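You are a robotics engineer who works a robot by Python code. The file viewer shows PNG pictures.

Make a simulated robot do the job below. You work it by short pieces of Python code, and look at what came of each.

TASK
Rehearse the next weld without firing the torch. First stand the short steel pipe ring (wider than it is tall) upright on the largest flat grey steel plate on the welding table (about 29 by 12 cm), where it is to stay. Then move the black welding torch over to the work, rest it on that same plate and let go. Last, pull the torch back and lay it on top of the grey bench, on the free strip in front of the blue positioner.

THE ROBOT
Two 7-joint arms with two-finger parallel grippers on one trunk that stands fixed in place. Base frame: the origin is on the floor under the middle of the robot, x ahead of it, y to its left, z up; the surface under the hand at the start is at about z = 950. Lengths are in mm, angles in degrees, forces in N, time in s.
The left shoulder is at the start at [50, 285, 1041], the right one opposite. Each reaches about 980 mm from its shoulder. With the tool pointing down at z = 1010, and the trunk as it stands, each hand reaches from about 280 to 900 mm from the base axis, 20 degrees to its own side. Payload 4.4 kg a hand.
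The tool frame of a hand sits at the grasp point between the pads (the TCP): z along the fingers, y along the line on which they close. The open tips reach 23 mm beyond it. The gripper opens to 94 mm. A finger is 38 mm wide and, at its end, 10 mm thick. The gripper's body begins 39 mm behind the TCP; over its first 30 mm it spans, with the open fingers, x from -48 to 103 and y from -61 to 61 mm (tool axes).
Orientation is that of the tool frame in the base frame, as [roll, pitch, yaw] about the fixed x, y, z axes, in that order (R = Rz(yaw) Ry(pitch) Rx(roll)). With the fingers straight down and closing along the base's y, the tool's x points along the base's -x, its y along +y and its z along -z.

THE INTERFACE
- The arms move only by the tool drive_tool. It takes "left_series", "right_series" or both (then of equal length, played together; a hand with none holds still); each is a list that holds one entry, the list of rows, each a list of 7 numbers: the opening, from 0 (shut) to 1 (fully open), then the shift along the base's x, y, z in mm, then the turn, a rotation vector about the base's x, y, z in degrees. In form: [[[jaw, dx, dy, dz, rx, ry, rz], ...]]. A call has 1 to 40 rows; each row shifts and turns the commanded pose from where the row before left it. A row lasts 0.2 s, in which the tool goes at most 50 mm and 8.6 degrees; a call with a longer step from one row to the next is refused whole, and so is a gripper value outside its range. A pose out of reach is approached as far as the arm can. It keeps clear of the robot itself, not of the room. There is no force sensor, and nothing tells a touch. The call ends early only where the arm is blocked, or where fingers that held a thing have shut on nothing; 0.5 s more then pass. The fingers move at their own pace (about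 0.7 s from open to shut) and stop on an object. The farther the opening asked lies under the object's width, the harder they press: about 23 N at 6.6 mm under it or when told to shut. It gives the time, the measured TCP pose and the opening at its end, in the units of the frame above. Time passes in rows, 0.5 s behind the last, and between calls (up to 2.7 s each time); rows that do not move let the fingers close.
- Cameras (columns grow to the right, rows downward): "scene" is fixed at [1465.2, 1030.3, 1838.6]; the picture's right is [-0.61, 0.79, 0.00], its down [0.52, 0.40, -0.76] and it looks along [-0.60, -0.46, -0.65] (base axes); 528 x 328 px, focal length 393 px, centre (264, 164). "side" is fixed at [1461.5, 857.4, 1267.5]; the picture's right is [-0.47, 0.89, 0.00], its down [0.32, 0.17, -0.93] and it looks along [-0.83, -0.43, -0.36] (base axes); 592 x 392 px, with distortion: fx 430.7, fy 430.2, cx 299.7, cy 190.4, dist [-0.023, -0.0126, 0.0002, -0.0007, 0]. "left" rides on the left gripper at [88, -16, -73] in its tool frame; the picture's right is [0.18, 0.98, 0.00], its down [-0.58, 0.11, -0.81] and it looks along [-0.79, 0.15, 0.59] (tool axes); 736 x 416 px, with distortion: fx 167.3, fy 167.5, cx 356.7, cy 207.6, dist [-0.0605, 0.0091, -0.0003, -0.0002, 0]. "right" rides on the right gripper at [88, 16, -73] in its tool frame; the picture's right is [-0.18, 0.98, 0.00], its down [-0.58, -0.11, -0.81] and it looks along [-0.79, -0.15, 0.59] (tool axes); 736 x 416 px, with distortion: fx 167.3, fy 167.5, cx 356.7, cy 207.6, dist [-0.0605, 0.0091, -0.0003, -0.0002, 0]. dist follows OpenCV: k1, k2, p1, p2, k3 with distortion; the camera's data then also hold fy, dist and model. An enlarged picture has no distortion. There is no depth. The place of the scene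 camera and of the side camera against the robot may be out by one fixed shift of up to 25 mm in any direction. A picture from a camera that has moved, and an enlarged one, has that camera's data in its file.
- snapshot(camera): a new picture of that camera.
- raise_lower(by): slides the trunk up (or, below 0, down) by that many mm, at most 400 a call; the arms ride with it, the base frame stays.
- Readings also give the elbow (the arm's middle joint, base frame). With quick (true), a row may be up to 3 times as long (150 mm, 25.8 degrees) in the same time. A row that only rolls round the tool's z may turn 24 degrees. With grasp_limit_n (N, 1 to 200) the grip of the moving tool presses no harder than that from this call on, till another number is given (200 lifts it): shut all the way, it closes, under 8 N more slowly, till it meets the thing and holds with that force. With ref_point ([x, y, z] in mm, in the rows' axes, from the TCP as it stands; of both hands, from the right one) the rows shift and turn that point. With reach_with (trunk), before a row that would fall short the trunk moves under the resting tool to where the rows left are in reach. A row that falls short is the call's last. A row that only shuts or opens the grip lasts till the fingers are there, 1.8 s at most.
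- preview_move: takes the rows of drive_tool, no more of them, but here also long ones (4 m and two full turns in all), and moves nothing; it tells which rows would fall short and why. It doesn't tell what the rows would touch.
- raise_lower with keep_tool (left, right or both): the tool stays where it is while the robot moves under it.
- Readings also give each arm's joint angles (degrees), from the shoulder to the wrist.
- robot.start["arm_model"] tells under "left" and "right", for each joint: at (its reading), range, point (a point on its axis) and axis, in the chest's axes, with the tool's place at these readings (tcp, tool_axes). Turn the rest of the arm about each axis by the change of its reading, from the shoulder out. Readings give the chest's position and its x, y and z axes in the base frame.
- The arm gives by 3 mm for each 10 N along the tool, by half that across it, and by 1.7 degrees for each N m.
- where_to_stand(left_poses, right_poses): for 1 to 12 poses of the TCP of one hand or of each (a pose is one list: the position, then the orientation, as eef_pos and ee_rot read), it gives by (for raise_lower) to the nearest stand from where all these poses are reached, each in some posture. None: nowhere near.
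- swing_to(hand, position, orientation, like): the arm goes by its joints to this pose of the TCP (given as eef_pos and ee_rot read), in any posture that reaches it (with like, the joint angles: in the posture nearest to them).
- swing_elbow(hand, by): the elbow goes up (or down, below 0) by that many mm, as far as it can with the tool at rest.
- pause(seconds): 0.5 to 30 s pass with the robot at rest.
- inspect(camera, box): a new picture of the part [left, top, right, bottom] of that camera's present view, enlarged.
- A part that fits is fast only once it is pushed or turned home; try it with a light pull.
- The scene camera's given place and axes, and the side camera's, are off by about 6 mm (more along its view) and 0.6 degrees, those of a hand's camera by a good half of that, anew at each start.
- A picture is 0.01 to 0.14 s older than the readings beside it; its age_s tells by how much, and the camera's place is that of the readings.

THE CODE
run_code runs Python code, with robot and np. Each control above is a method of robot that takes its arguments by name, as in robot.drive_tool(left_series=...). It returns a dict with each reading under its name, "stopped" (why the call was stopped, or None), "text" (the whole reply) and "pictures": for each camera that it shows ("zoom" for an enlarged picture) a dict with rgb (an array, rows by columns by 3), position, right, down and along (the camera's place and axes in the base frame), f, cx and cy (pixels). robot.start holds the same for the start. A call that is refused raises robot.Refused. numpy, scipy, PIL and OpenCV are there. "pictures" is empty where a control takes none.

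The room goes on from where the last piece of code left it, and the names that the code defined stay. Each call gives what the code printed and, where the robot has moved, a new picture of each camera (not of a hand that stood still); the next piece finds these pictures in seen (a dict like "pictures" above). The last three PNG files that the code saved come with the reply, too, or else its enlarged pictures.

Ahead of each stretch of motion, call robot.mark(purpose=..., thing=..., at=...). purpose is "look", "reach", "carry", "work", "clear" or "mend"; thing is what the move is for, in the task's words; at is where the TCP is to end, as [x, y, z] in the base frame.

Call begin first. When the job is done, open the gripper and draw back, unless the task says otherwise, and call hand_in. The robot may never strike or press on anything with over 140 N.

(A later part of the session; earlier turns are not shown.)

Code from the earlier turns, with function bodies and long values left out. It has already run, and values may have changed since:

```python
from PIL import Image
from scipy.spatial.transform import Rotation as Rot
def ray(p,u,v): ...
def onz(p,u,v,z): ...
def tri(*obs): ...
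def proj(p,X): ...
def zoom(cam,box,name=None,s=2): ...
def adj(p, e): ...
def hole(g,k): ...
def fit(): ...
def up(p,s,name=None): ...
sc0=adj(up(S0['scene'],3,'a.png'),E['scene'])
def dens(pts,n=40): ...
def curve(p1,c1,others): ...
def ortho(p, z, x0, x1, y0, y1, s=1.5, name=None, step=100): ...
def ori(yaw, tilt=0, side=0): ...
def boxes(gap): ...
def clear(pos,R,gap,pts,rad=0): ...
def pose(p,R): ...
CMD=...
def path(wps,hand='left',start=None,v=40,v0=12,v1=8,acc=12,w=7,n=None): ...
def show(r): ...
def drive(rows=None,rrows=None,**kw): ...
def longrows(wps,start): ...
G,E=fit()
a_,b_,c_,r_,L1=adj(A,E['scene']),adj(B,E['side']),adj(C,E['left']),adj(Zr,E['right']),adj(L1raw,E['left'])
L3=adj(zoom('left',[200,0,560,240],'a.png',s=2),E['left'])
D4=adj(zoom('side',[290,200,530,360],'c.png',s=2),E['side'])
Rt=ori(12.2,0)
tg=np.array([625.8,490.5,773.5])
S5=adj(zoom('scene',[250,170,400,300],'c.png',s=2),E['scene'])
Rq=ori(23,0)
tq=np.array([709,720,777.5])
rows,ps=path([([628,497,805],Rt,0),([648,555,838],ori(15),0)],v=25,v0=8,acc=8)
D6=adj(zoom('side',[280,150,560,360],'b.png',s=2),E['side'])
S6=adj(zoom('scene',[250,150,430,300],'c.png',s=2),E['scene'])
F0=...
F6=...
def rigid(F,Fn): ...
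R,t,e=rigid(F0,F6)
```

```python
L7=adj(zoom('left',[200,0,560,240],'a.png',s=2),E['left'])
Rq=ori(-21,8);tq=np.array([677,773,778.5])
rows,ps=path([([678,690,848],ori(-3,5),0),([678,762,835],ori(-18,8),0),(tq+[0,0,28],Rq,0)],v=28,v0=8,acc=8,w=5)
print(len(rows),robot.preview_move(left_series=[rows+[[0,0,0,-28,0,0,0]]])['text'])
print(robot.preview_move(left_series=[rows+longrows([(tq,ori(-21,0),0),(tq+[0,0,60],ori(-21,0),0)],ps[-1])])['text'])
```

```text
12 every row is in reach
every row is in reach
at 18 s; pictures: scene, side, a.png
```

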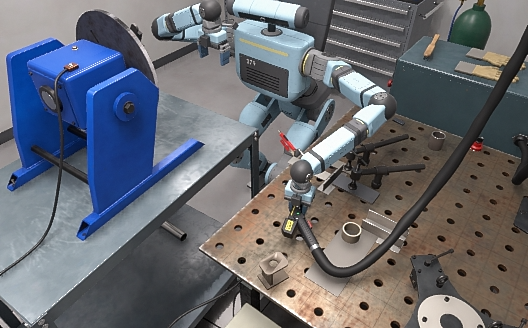

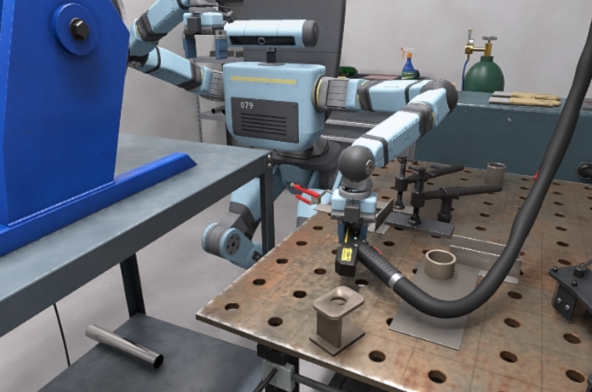

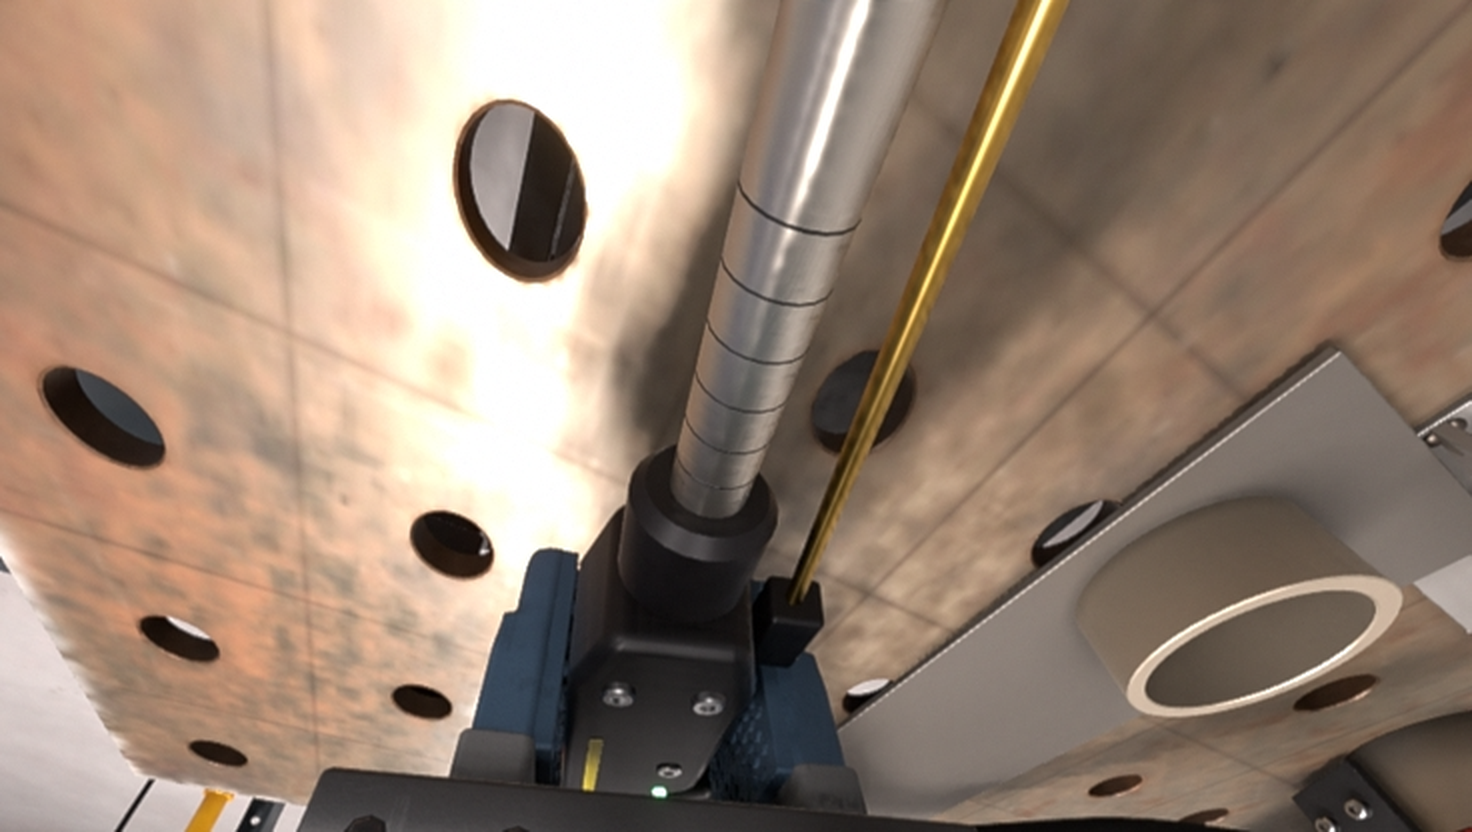

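```python
r=drive(rows)
L8=adj(zoom('left',[150,0,560,260],'a.png',s=2),E['left'])
D8=adj(zoom('side',[330,190,592,392],'b.png',s=2),E['side'])
S8=adj(zoom('scene',[270,190,460,328],'c.png',s=2),E['scene'])
```

```text
t: 21.2
left_eef_pos: [677.8, 774.0, 808.5]
left_ee_rot: [179.7, 7.8, 159.5]
left_finger_gap: 36.7
left_joint angles: [92.2, 57.7, -110.7, 40.0, 110.3, -72.6, -41.1]
left_elbow: [290.1, 629.2, 1039.7]
right_eef_pos: [507.4, 60.9, 1212.6]
right_ee_rot: [-180.0, 0.0, 179.9]
right_finger_gap: 94.0
right_joint angles: [111.2, 3.5, -68.8, 77.6, -72.3, 115.3, -97.9]
right_elbow: [436.7, -290.0, 1198.8]
left joints allow a turn about the tool's z of: [130.0, -220.0]
trunk travel left (down, up): [-120.0, 443.0]
chest position: [-0.8, 1.9, 1039.6]
chest axes: [[1.0, 0.0, -0.0007], [0.0, 1.0, -0.0008], [0.0007, 0.0008, 1.0]]
left aim [677.  773.  806.5] off [0.8 1.  2. ] [0.3 0.1 0.5]
at 21 s; pictures: scene, left, side, a.png, b.png, c.png
```

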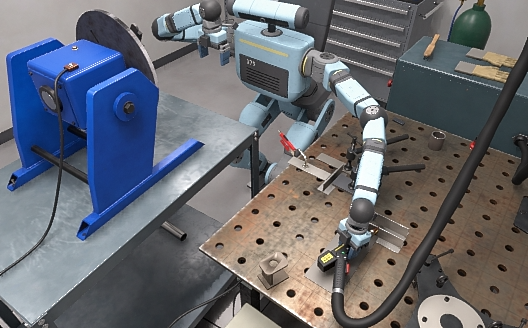

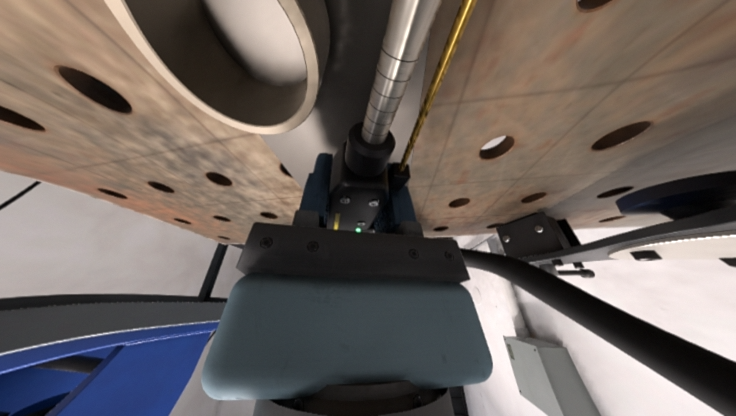

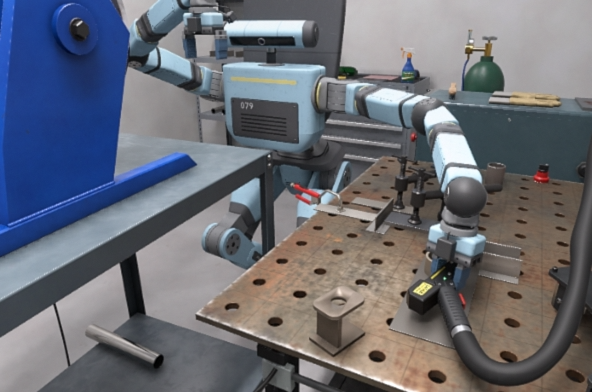

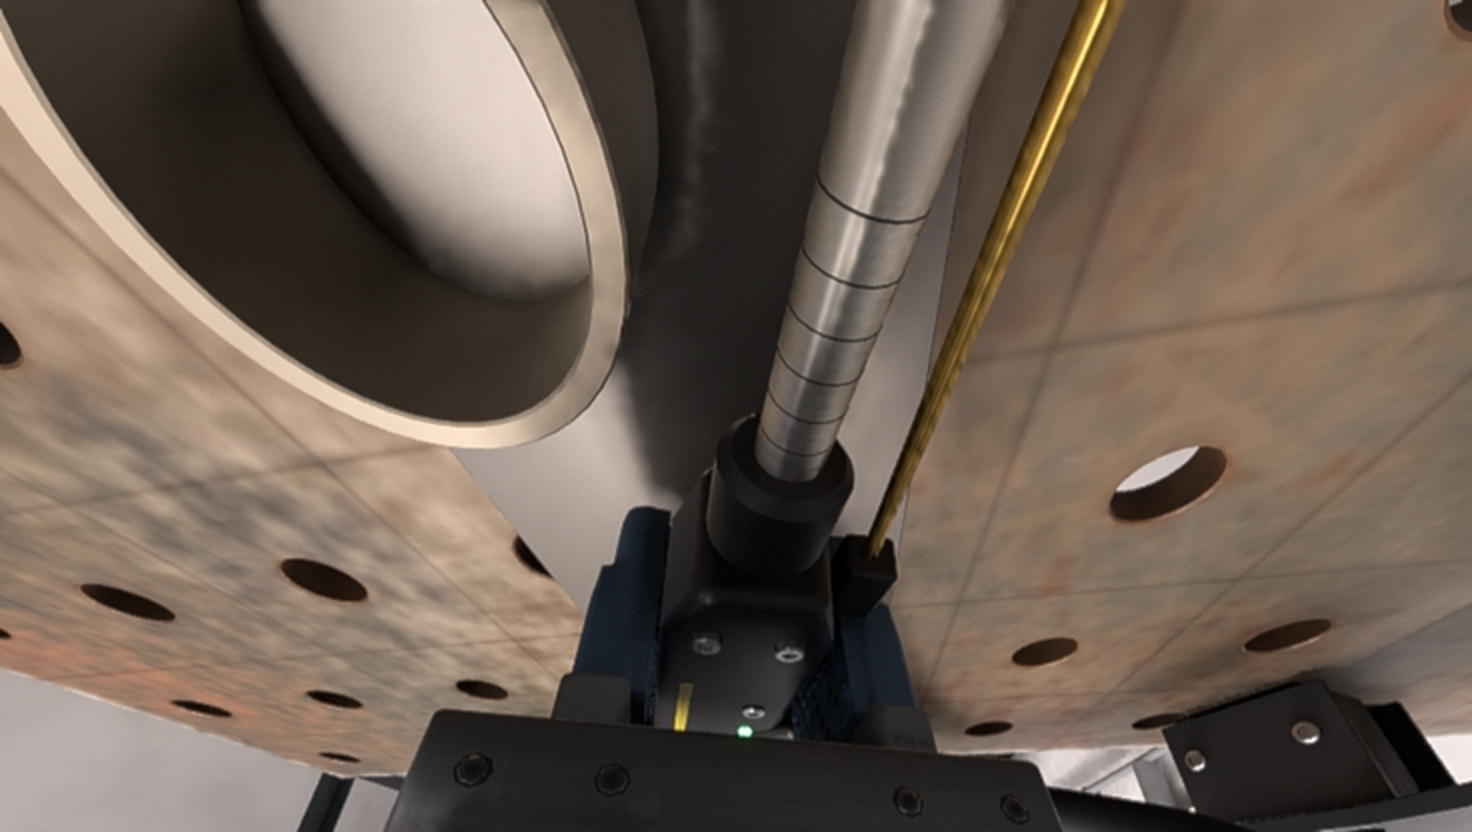

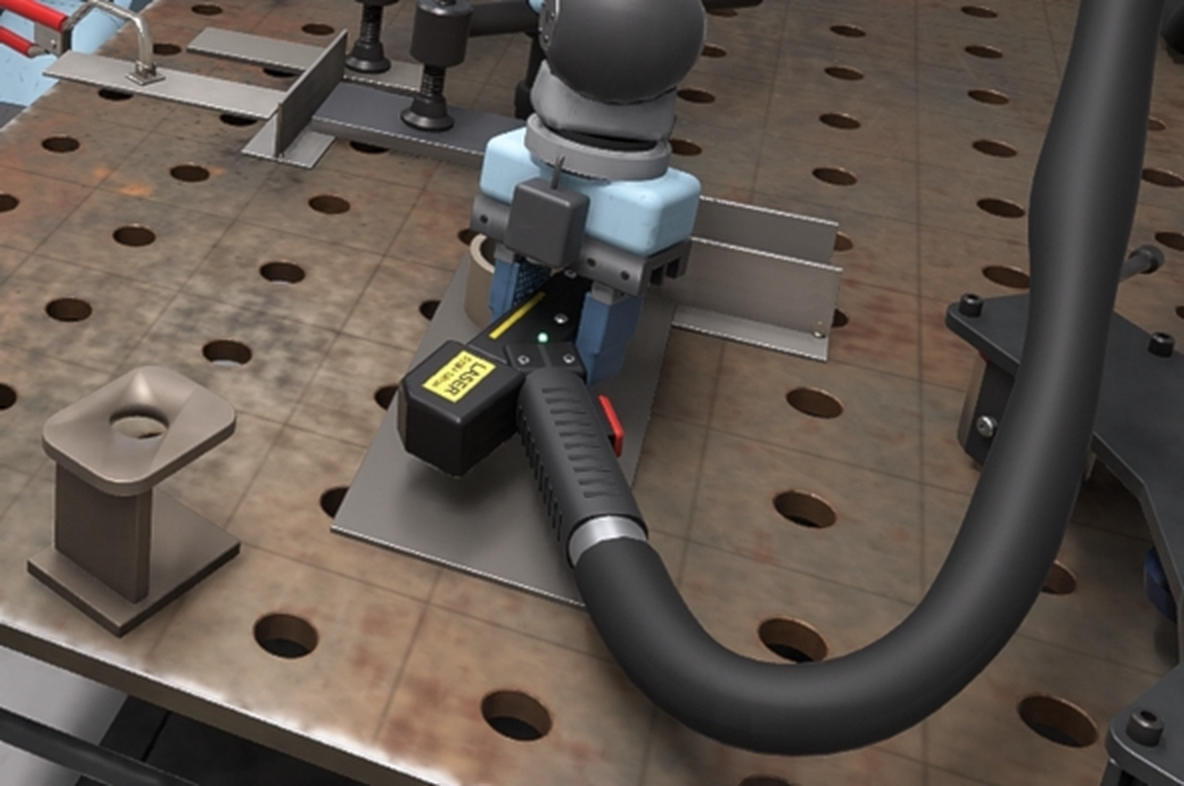

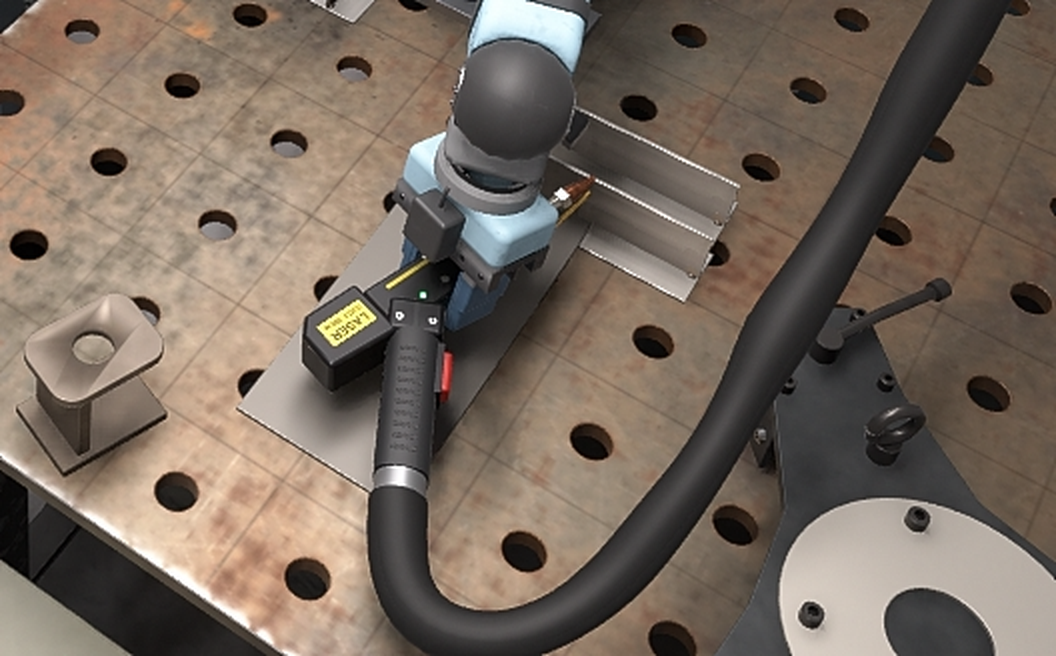

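```python
F8={'led':tri((S8,423,295),(D8,543,338))[0],'h1':tri((S8,400,315),(D8,524,359))[0],'h2':tri((S8,433,321),(D8,569,358))[0],'label':tri((S8,346,325),(D8,459,377))[0],'collar':tri((S8,400,482),(D8,607,538))[0]}
for k in F0: print(k,F0[k],F8[k])
del F8['collar']
R,t,e=rigid(F0,F8);print((R*Rot.from_euler('z',12.3,degrees=True)).as_euler('xyz',degrees=True).round(1),e)
tip0=tri((a_,807,158),(b_,569,127),(c_,502,136))[0];tp=R.apply(tip0)+t
print('tip',tp.round(1),onz(S8,594,179,tp[2]).round(1))
h8=curve(D8,[(640,605),(700,672),(800,706),(900,680),(980,590),(1035,460),(1070,330),(1090,200),(1110,60)],[(S8,[(400,482),(395,550),(420,610),(480,635),(560,618),(630,555),(690,480),(740,400),(790,305),(850,210),(910,110),(965,10)])])
```

```text
led [651.2 507.4 781.3] [711.2 769.8 814.2]
h1 [674.3 515.7 783.8] [734.7 765.1 814. ]
h2 [655.9 528.3 783.1] [727.  785.3 816. ]
label [708.6 506.5 783.6] [762.2 739.8 812. ]
collar [725.  613.2 765.6] [833.6 821.7 797.3]
[  1.8   4.2 -17.5] 2.17520104585124
tip [546.6 810.9 810.6] [544.2 817.5 810.6]
(640, 605) [867. 838. 795.] [np.float64(0.9)]
(700, 672) [891. 864. 791.] [np.float64(1.1)]
(800, 706) [893. 900. 792.] [np.float64(0.4)]
(900, 680) [771. 947. 722.] [np.float64(0.2)]
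(980, 590) [910. 944. 878.] [np.float64(0.3)]
(1035, 460) [799. 969. 867.] [np.float64(0.1)]
(1070, 330) [754. 976. 904.] [np.float64(0.5)]
(1090, 200) [1064.  919. 1097.] [np.float64(0.6)]
(1110, 60) [649. 982. 985.] [np.float64(0.5)]
at 21 s; pictures: none, as the robot has not moved
```

```python
tq=np.array([678,771.5,777.5]);Rq=ori(-21,7)
robot.mark(purpose='carry',thing='black welding torch',at=tq.tolist())
rows,ps=path([(tq,Rq,0)],v=10,v0=6,v1=3,acc=6)
r=drive(rows)
D9=adj(zoom('side',[380,230,520,360],'b.png',s=2),E['side'])
S9=adj(zoom('scene',[295,210,405,305],'c.png',s=2),E['scene'])
```

```text
t: 22.5
left_eef_pos: [677.6, 771.8, 781.4]
left_ee_rot: [179.8, 8.3, 159.1]
left_finger_gap: 36.7
left_joint angles: [88.6, 56.7, -109.2, 38.1, 111.3, -70.7, -42.7]
left_elbow: [294.6, 627.3, 1026.7]
right_eef_pos: [507.2, 61.4, 1212.8]
right_ee_rot: [-180.0, 0.0, 179.9]
right_finger_gap: 94.0
right_joint angles: [111.2, 3.5, -68.8, 77.6, -72.3, 115.3, -97.9]
right_elbow: [436.7, -290.0, 1198.8]
left joints allow a turn about the tool's z of: [130.0, -220.0]
trunk travel left (down, up): [-120.0, 443.0]
chest position: [0.2, 0.6, 1039.1]
chest axes: [[1.0, 0.0, 0.0001], [0.0, 1.0, -0.0001], [-0.0001, 0.0001, 1.0]]
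left aim [678.  771.5 777.5] off [-0.4  0.3  3.9] [-0.3 -1.3  0.1]
at 22 s; pictures: scene, left, side, b.png, c.png
```

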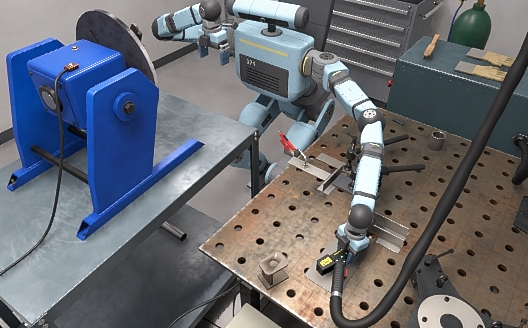

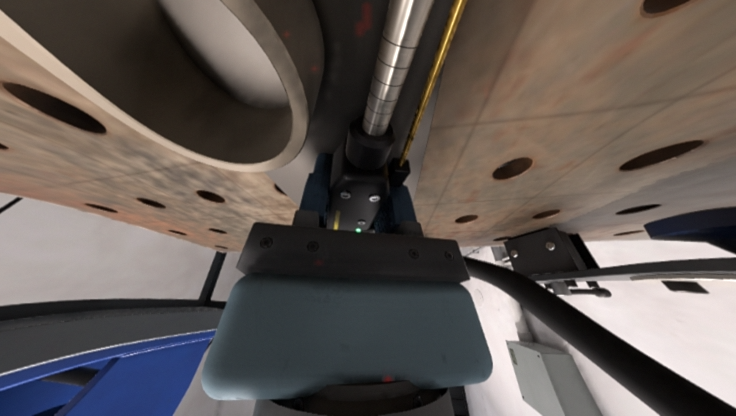

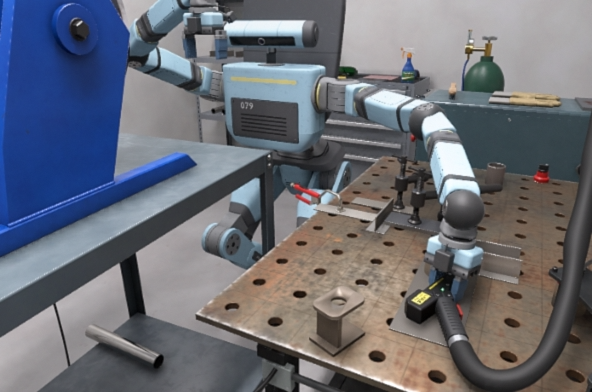

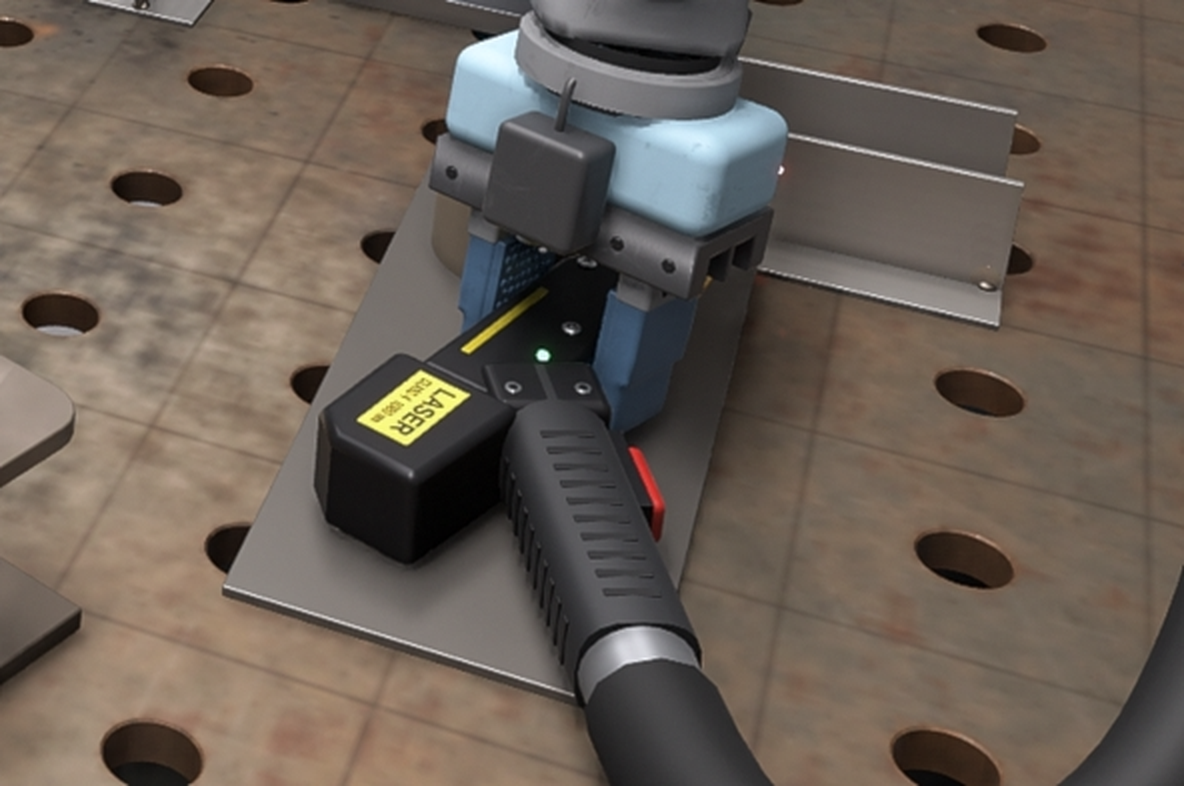

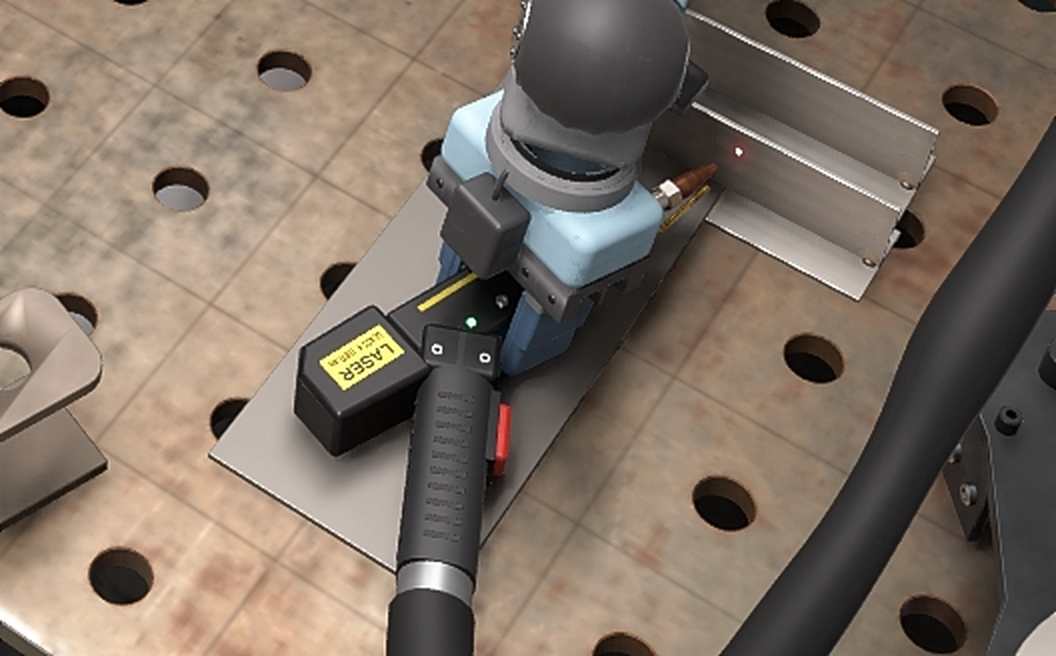

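```python
pz=tq+np.array([-3,1,52])
robot.mark(purpose='clear',thing='black welding torch',at=pz.tolist())
rows,ps=path([(pz,ori(-21,3),.64)],v=20,v0=8,v1=6)
r=drive([[.64,0,0,0,0,0,0]]+rows+[[.64,0,0,0,0,0,0]]*4)
L10=adj(zoom('left',[200,0,560,240],'a.png',s=2),E['left'])
D10=adj(zoom('side',[380,230,520,360],'b.png',s=2),E['side'])
S10=adj(zoom('scene',[295,210,405,305],'c.png',s=2),E['scene'])
```

```text
t: 25.2
left_eef_pos: [675.0, 772.5, 829.9]
left_ee_rot: [-179.9, 3.1, 159.1]
left_finger_gap: 60.3
left_joint angles: [94.2, 55.6, -112.3, 37.2, 108.8, -78.4, -41.5]
left_elbow: [302.2, 620.4, 1053.4]
right_eef_pos: [507.2, 61.4, 1212.9]
right_ee_rot: [-180.0, 0.0, 179.9]
right_finger_gap: 94.0
right_joint angles: [111.1, 3.5, -68.8, 77.7, -72.3, 115.2, -97.8]
right_elbow: [437.9, -293.6, 1200.6]
left joints allow a turn about the tool's z of: [130.0, -210.0]
trunk travel left (down, up): [-120.0, 443.0]
chest position: [-0.5, 0.4, 1040.1]
chest axes: [[1.0, 0.0, 0.0], [0.0, 1.0, 0.0], [0.0, 0.0, 1.0]]
left aim [675.  772.5 829.5] off [0.  0.  0.4] [-0.1 -0.1  0.1]
at 26 s; pictures: scene, left, side, a.png, b.png, c.png
```

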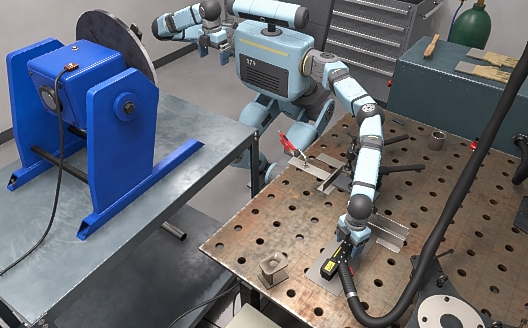

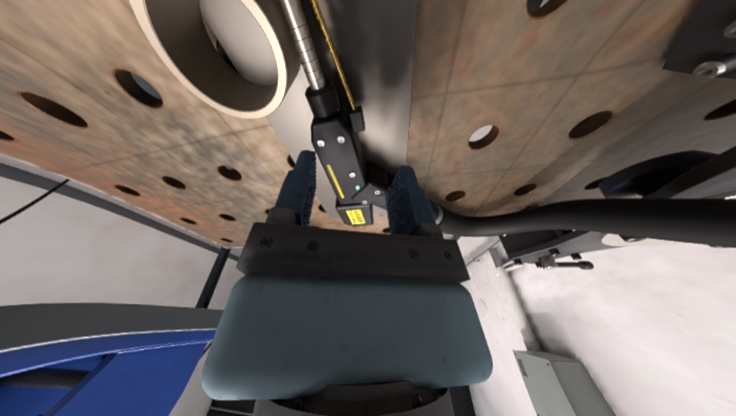

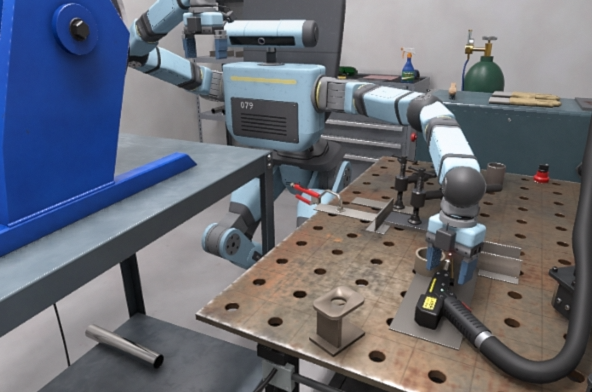

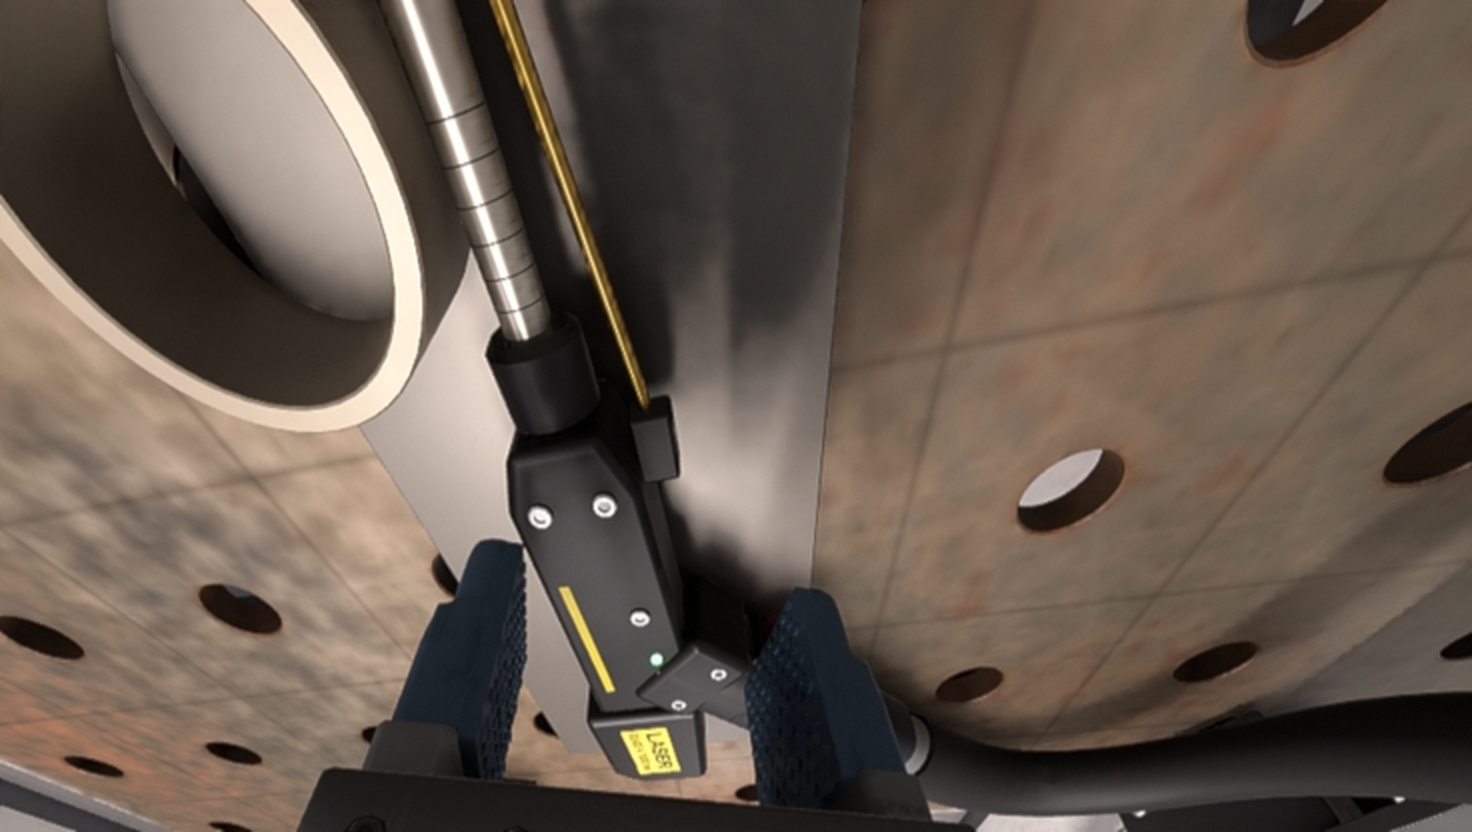

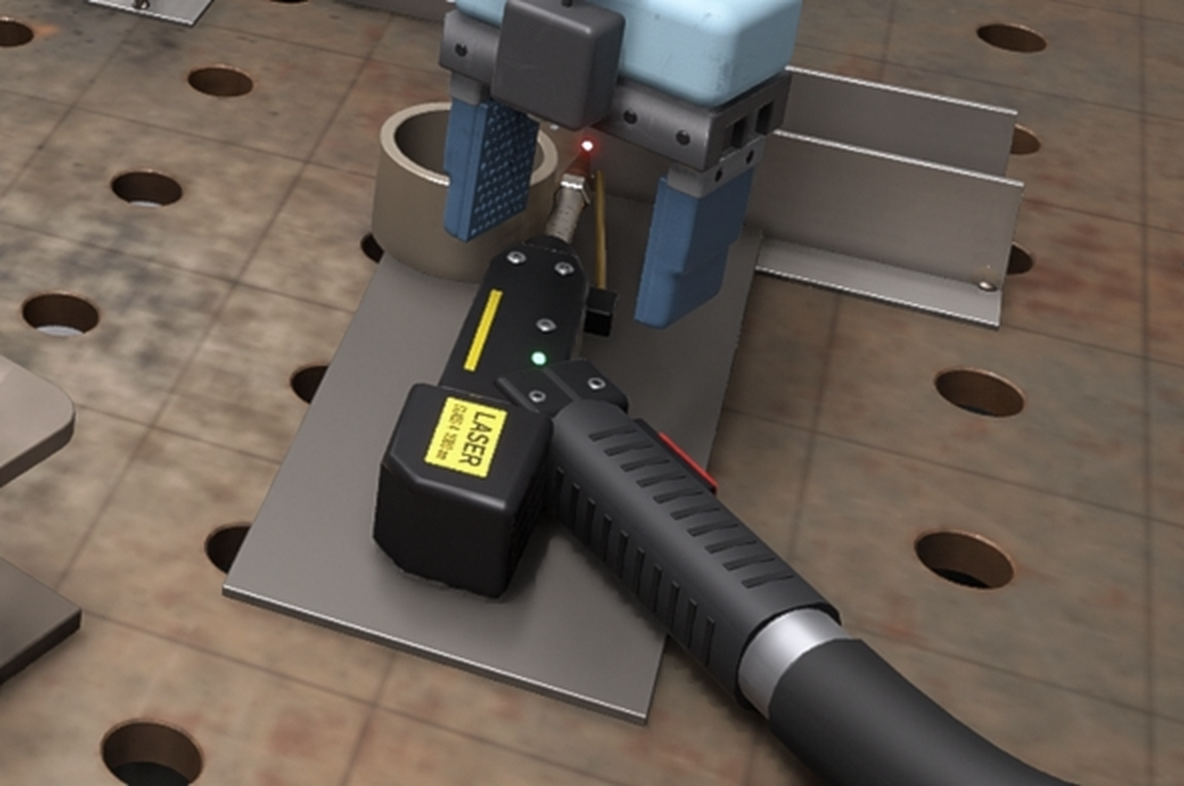

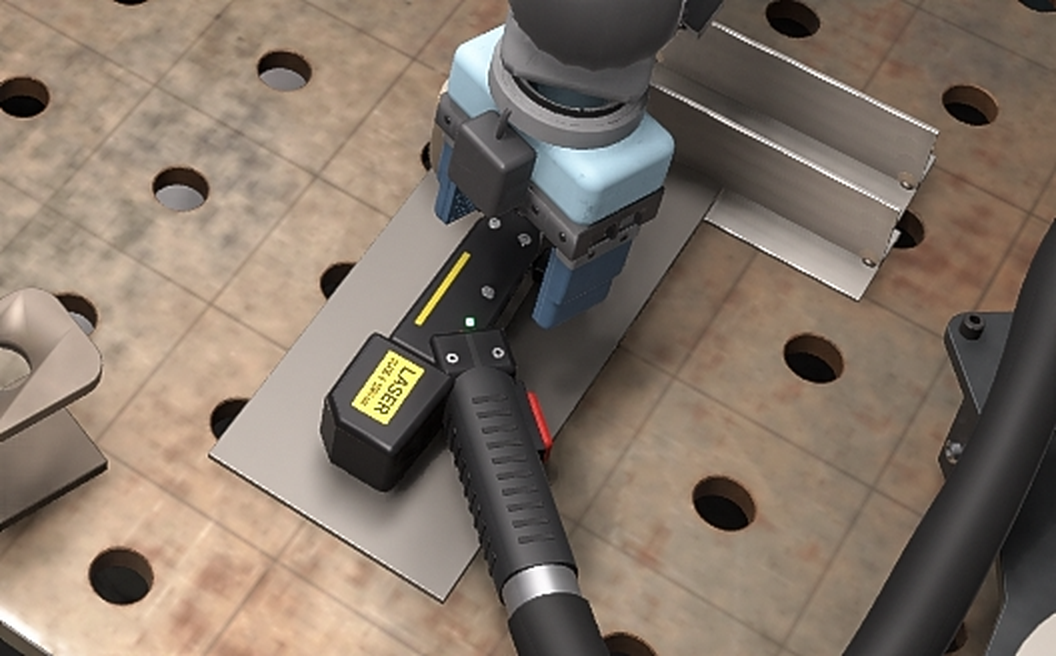

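```python
F10={'led':tri((S10,470,322),(D10,539,358),(L10,657,660)),'h1':tri((S10,452,358),(D10,537,397),(L10,679,706)),'h2':tri((S10,498,353),(D10,597,383),(L10,718,675)),'label':tri((S10,385,387),(D10,466,437),(L10,650,751)),'f1':tri((S10,495,223),(D10,516,258),(L10,540,517)),'f2':tri((S10,525,240),(D10,564,269),(L10,604,506)),'m':tri((S10,488,292),(D10,546,325),(L10,640,618))}
for k in F10: print(k,F10[k])
F10={k:v[0] for k,v in F10.items()}
F0['f1']=tri((a_,728,257),(b_,529,176),(L3,635,481))[0];F0['f2']=tri((a_,754,265),(b_,553,180),(L3,705,492))[0];F0['m']=tri((a_,729,309),(b_,542,206),(L3,672,618))[0]
R,t,e=rigid(F0,F10);print((R*Rot.from_euler('z',12.3,degrees=True)).as_euler('xyz',degrees=True).round(1),e)
print('tip',R.apply(tip0)+t,'grasp',R.apply([626,490.5,775])+t)
Lf=adj(up(robot.snapshot(camera='left')['pictures']['left'],2),E['left'])
im=[ortho(P,792.5,530,700,660,830,4,step=50) for P in (Lf,D10)]
Image.fromarray(np.concatenate(im,1)).save('a.png')
im=[ortho(P,752.5,530,700,660,830,4,step=50) for P in (Lf,D10)]
Image.fromarray(np.concatenate(im,1)).save('b.png')
_=zoom('side',[400,235,470,285],'c.png',s=2)
```

```text
led (array([710.2, 768.3, 787.3]), [0.2, 0.5, 0.4])
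h1 (array([734.7, 772. , 789.1]), [0.4, 0.6, 0.5])
h2 (array([719. , 787.6, 789.3]), [0.2, 0.4, 0.2])
label (array([766.4, 755.5, 788.4]), [0.4, 0.3, 0.3])
f1 (array([652.2, 749.9, 787.8]), [0.4, 0.5, 0.3])
f2 (array([652.1, 766.1, 787.8]), [0.4, 0.5, 0.1])
m (array([690.1, 766.8, 787.7]), [0.2, 0.5, 0.3])
[1.2 0.9 0.3] 0.8226307889793467
tip [540.73252422 757.14893742 774.26490482] grasp [681.88590694 757.24733583 781.12149765]
at 26 s; pictures: a.png, b.png, c.png
```

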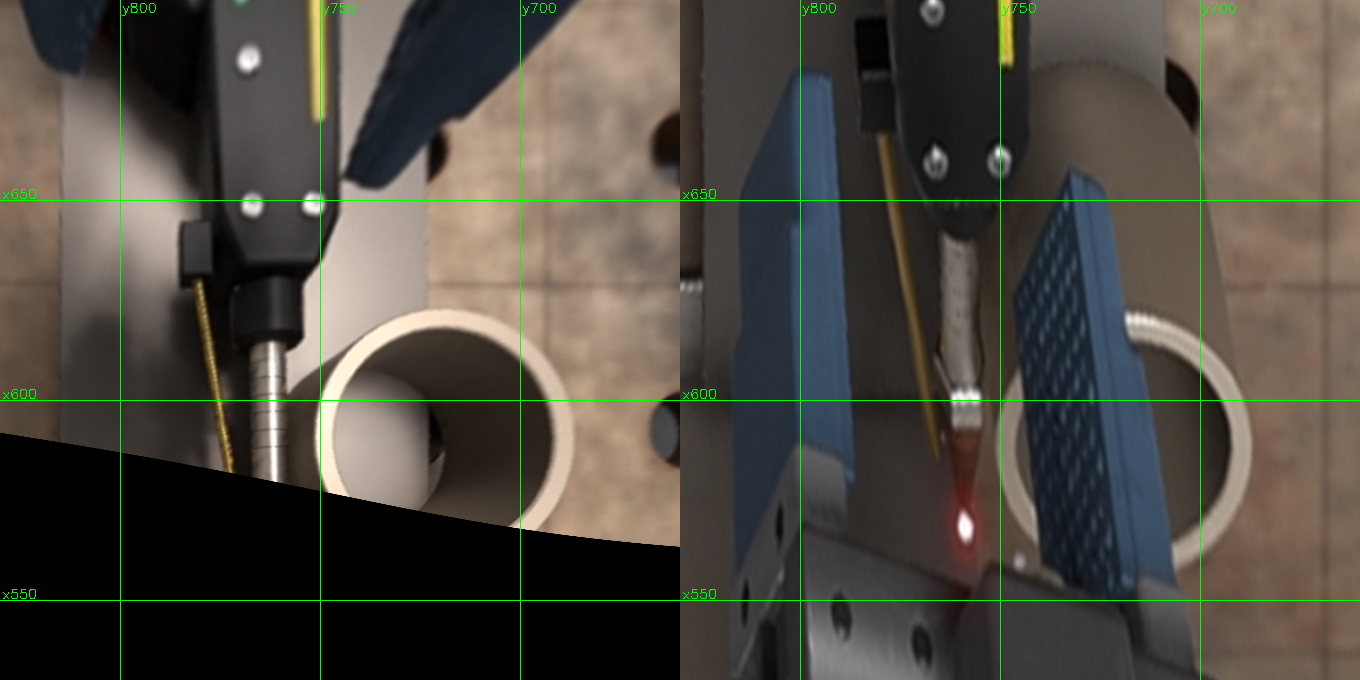

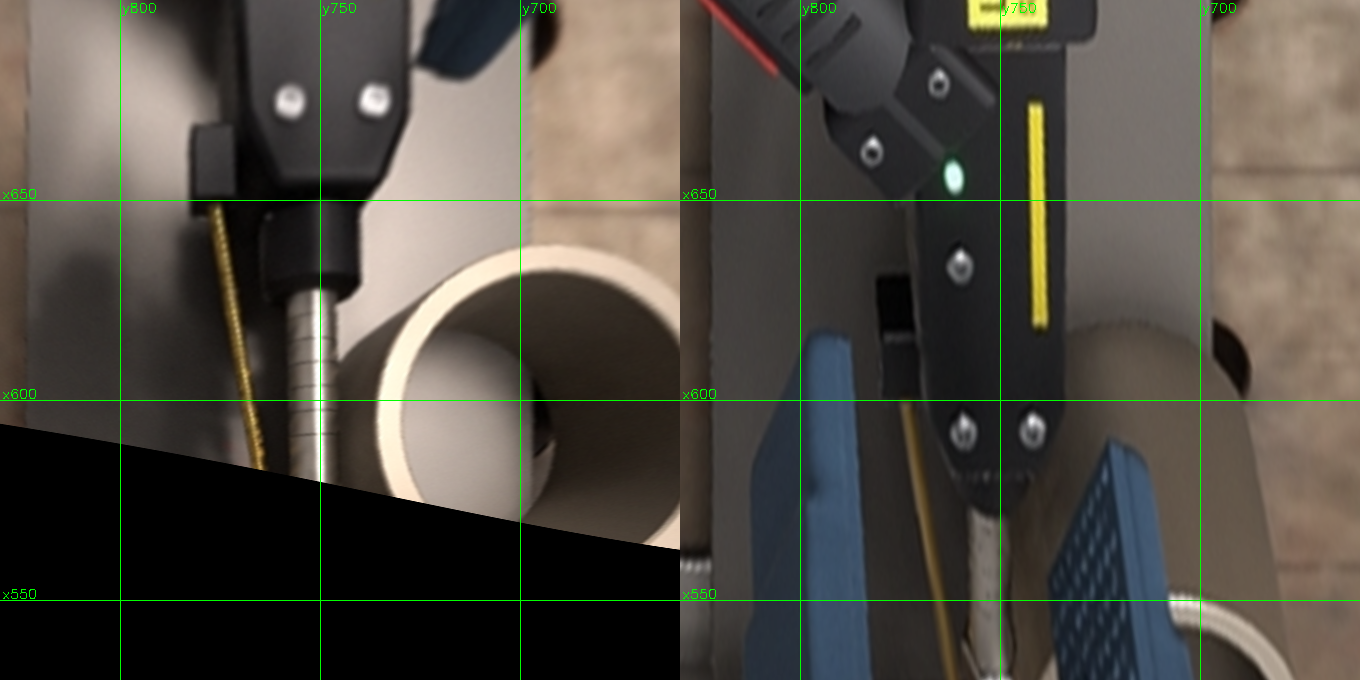

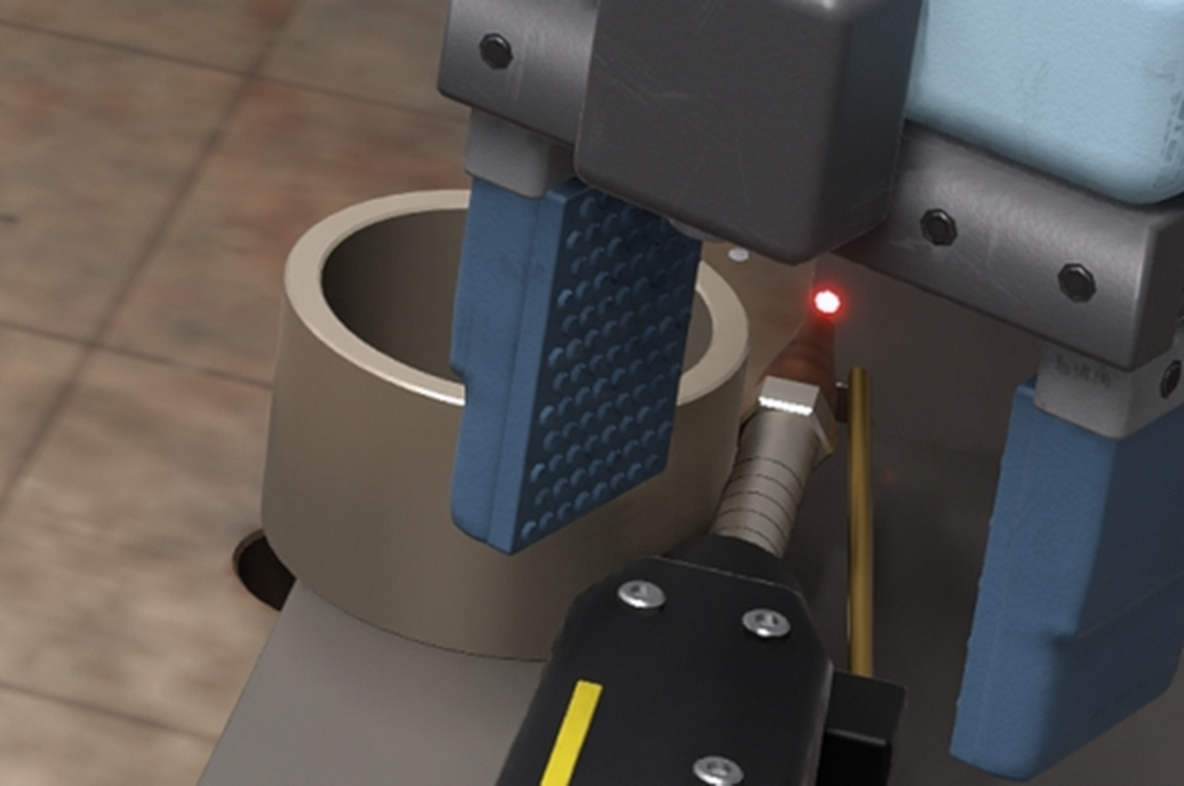

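```python
Rm=ori(0.4,5);g2p=np.array([681.5,757.8,779]);g3p=np.array([683,778,778.5]);Rm2=ori(3,5)
rowsA,psA=path([(g2p+[-3,0,36],Rm,.64),(g2p,Rm,.6)],v=22,v1=5,w=6)
rowsB,psB=path([((g2p+g3p)/2+[0,0,3],ori(1.7,5),0),(g3p,Rm2,0)],start=[g2p,Rm,0],v=8,v0=4,v1=3,acc=4)
t=robot.preview_move(left_series=[rowsA+rowsB])['text'];print(len(rowsA),len(rowsB),t)
if 'every row' in t:
    robot.mark(purpose='mend',thing='black welding torch',at=g3p.tolist())
    r=drive(rowsA+[[0,0,0,0,0,0,0]])
    if r['stopped'] is None and 34<r['left_finger_gap']<39:
        r=drive(rowsB+[[.6,0,0,0,0,0,0]])
    D11=adj(zoom('side',[380,230,520,360],'b.png',s=2),E['side'])
    S11=adj(zoom('scene',[295,210,405,305],'c.png',s=2),E['scene'])
```

```text
7 4 every row is in reach
t: 29.2
left_eef_pos: [680.5, 759.0, 779.7]
left_ee_rot: [180.0, 4.8, -179.7]
left_finger_gap: 36.4
left_joint angles: [90.1, 55.6, -112.7, 40.1, 109.3, -71.1, -18.0]
left_elbow: [304.6, 621.2, 1035.5]
right_eef_pos: [507.2, 61.3, 1213.0]
right_ee_rot: [-180.0, 0.0, 179.9]
right_finger_gap: 94.0
right_joint angles: [111.0, 3.6, -68.9, 77.8, -72.3, 115.1, -97.8]
right_elbow: [439.3, -292.1, 1199.7]
left joints allow a turn about the tool's z of: [150.0, -190.0]
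trunk travel left (down, up): [-120.0, 443.0]
chest position: [0.5, 0.9, 1042.0]
chest axes: [[1.0, 0.0, 0.0], [0.0, 1.0, 0.0], [0.0, 0.0, 1.0]]
left aim [681.5 757.8 779. ] off [-1.   1.2  0.7] [-0.   0.2 -0.1]
t: 30.7
left_eef_pos: [681.3, 777.7, 779.8]
left_ee_rot: [179.9, 5.0, -177.1]
left_finger_gap: 56.3
left_joint angles: [88.2, 53.6, -111.3, 33.4, 110.4, -72.1, -19.7]
left_elbow: [315.7, 609.8, 1025.4]
right_eef_pos: [506.9, 61.2, 1213.1]
right_ee_rot: [-180.0, 0.0, 179.9]
right_finger_gap: 94.0
right_joint angles: [111.0, 3.6, -68.9, 77.8, -72.3, 115.1, -97.8]
right_elbow: [439.3, -292.1, 1199.7]
left joints allow a turn about the tool's z of: [150.0, -190.0]
trunk travel left (down, up): [-120.0, 443.0]
chest position: [0.2, 0.8, 1042.0]
chest axes: [[1.0, 0.0, 0.0004], [0.0, 1.0, 0.0002], [-0.0004, -0.0002, 1.0]]
left aim [683.  778.  778.5] off [-1.7 -0.3  1.3] [ 0.1  0.  -0.1]
at 31 s; pictures: scene, left, side, b.png, c.png
```

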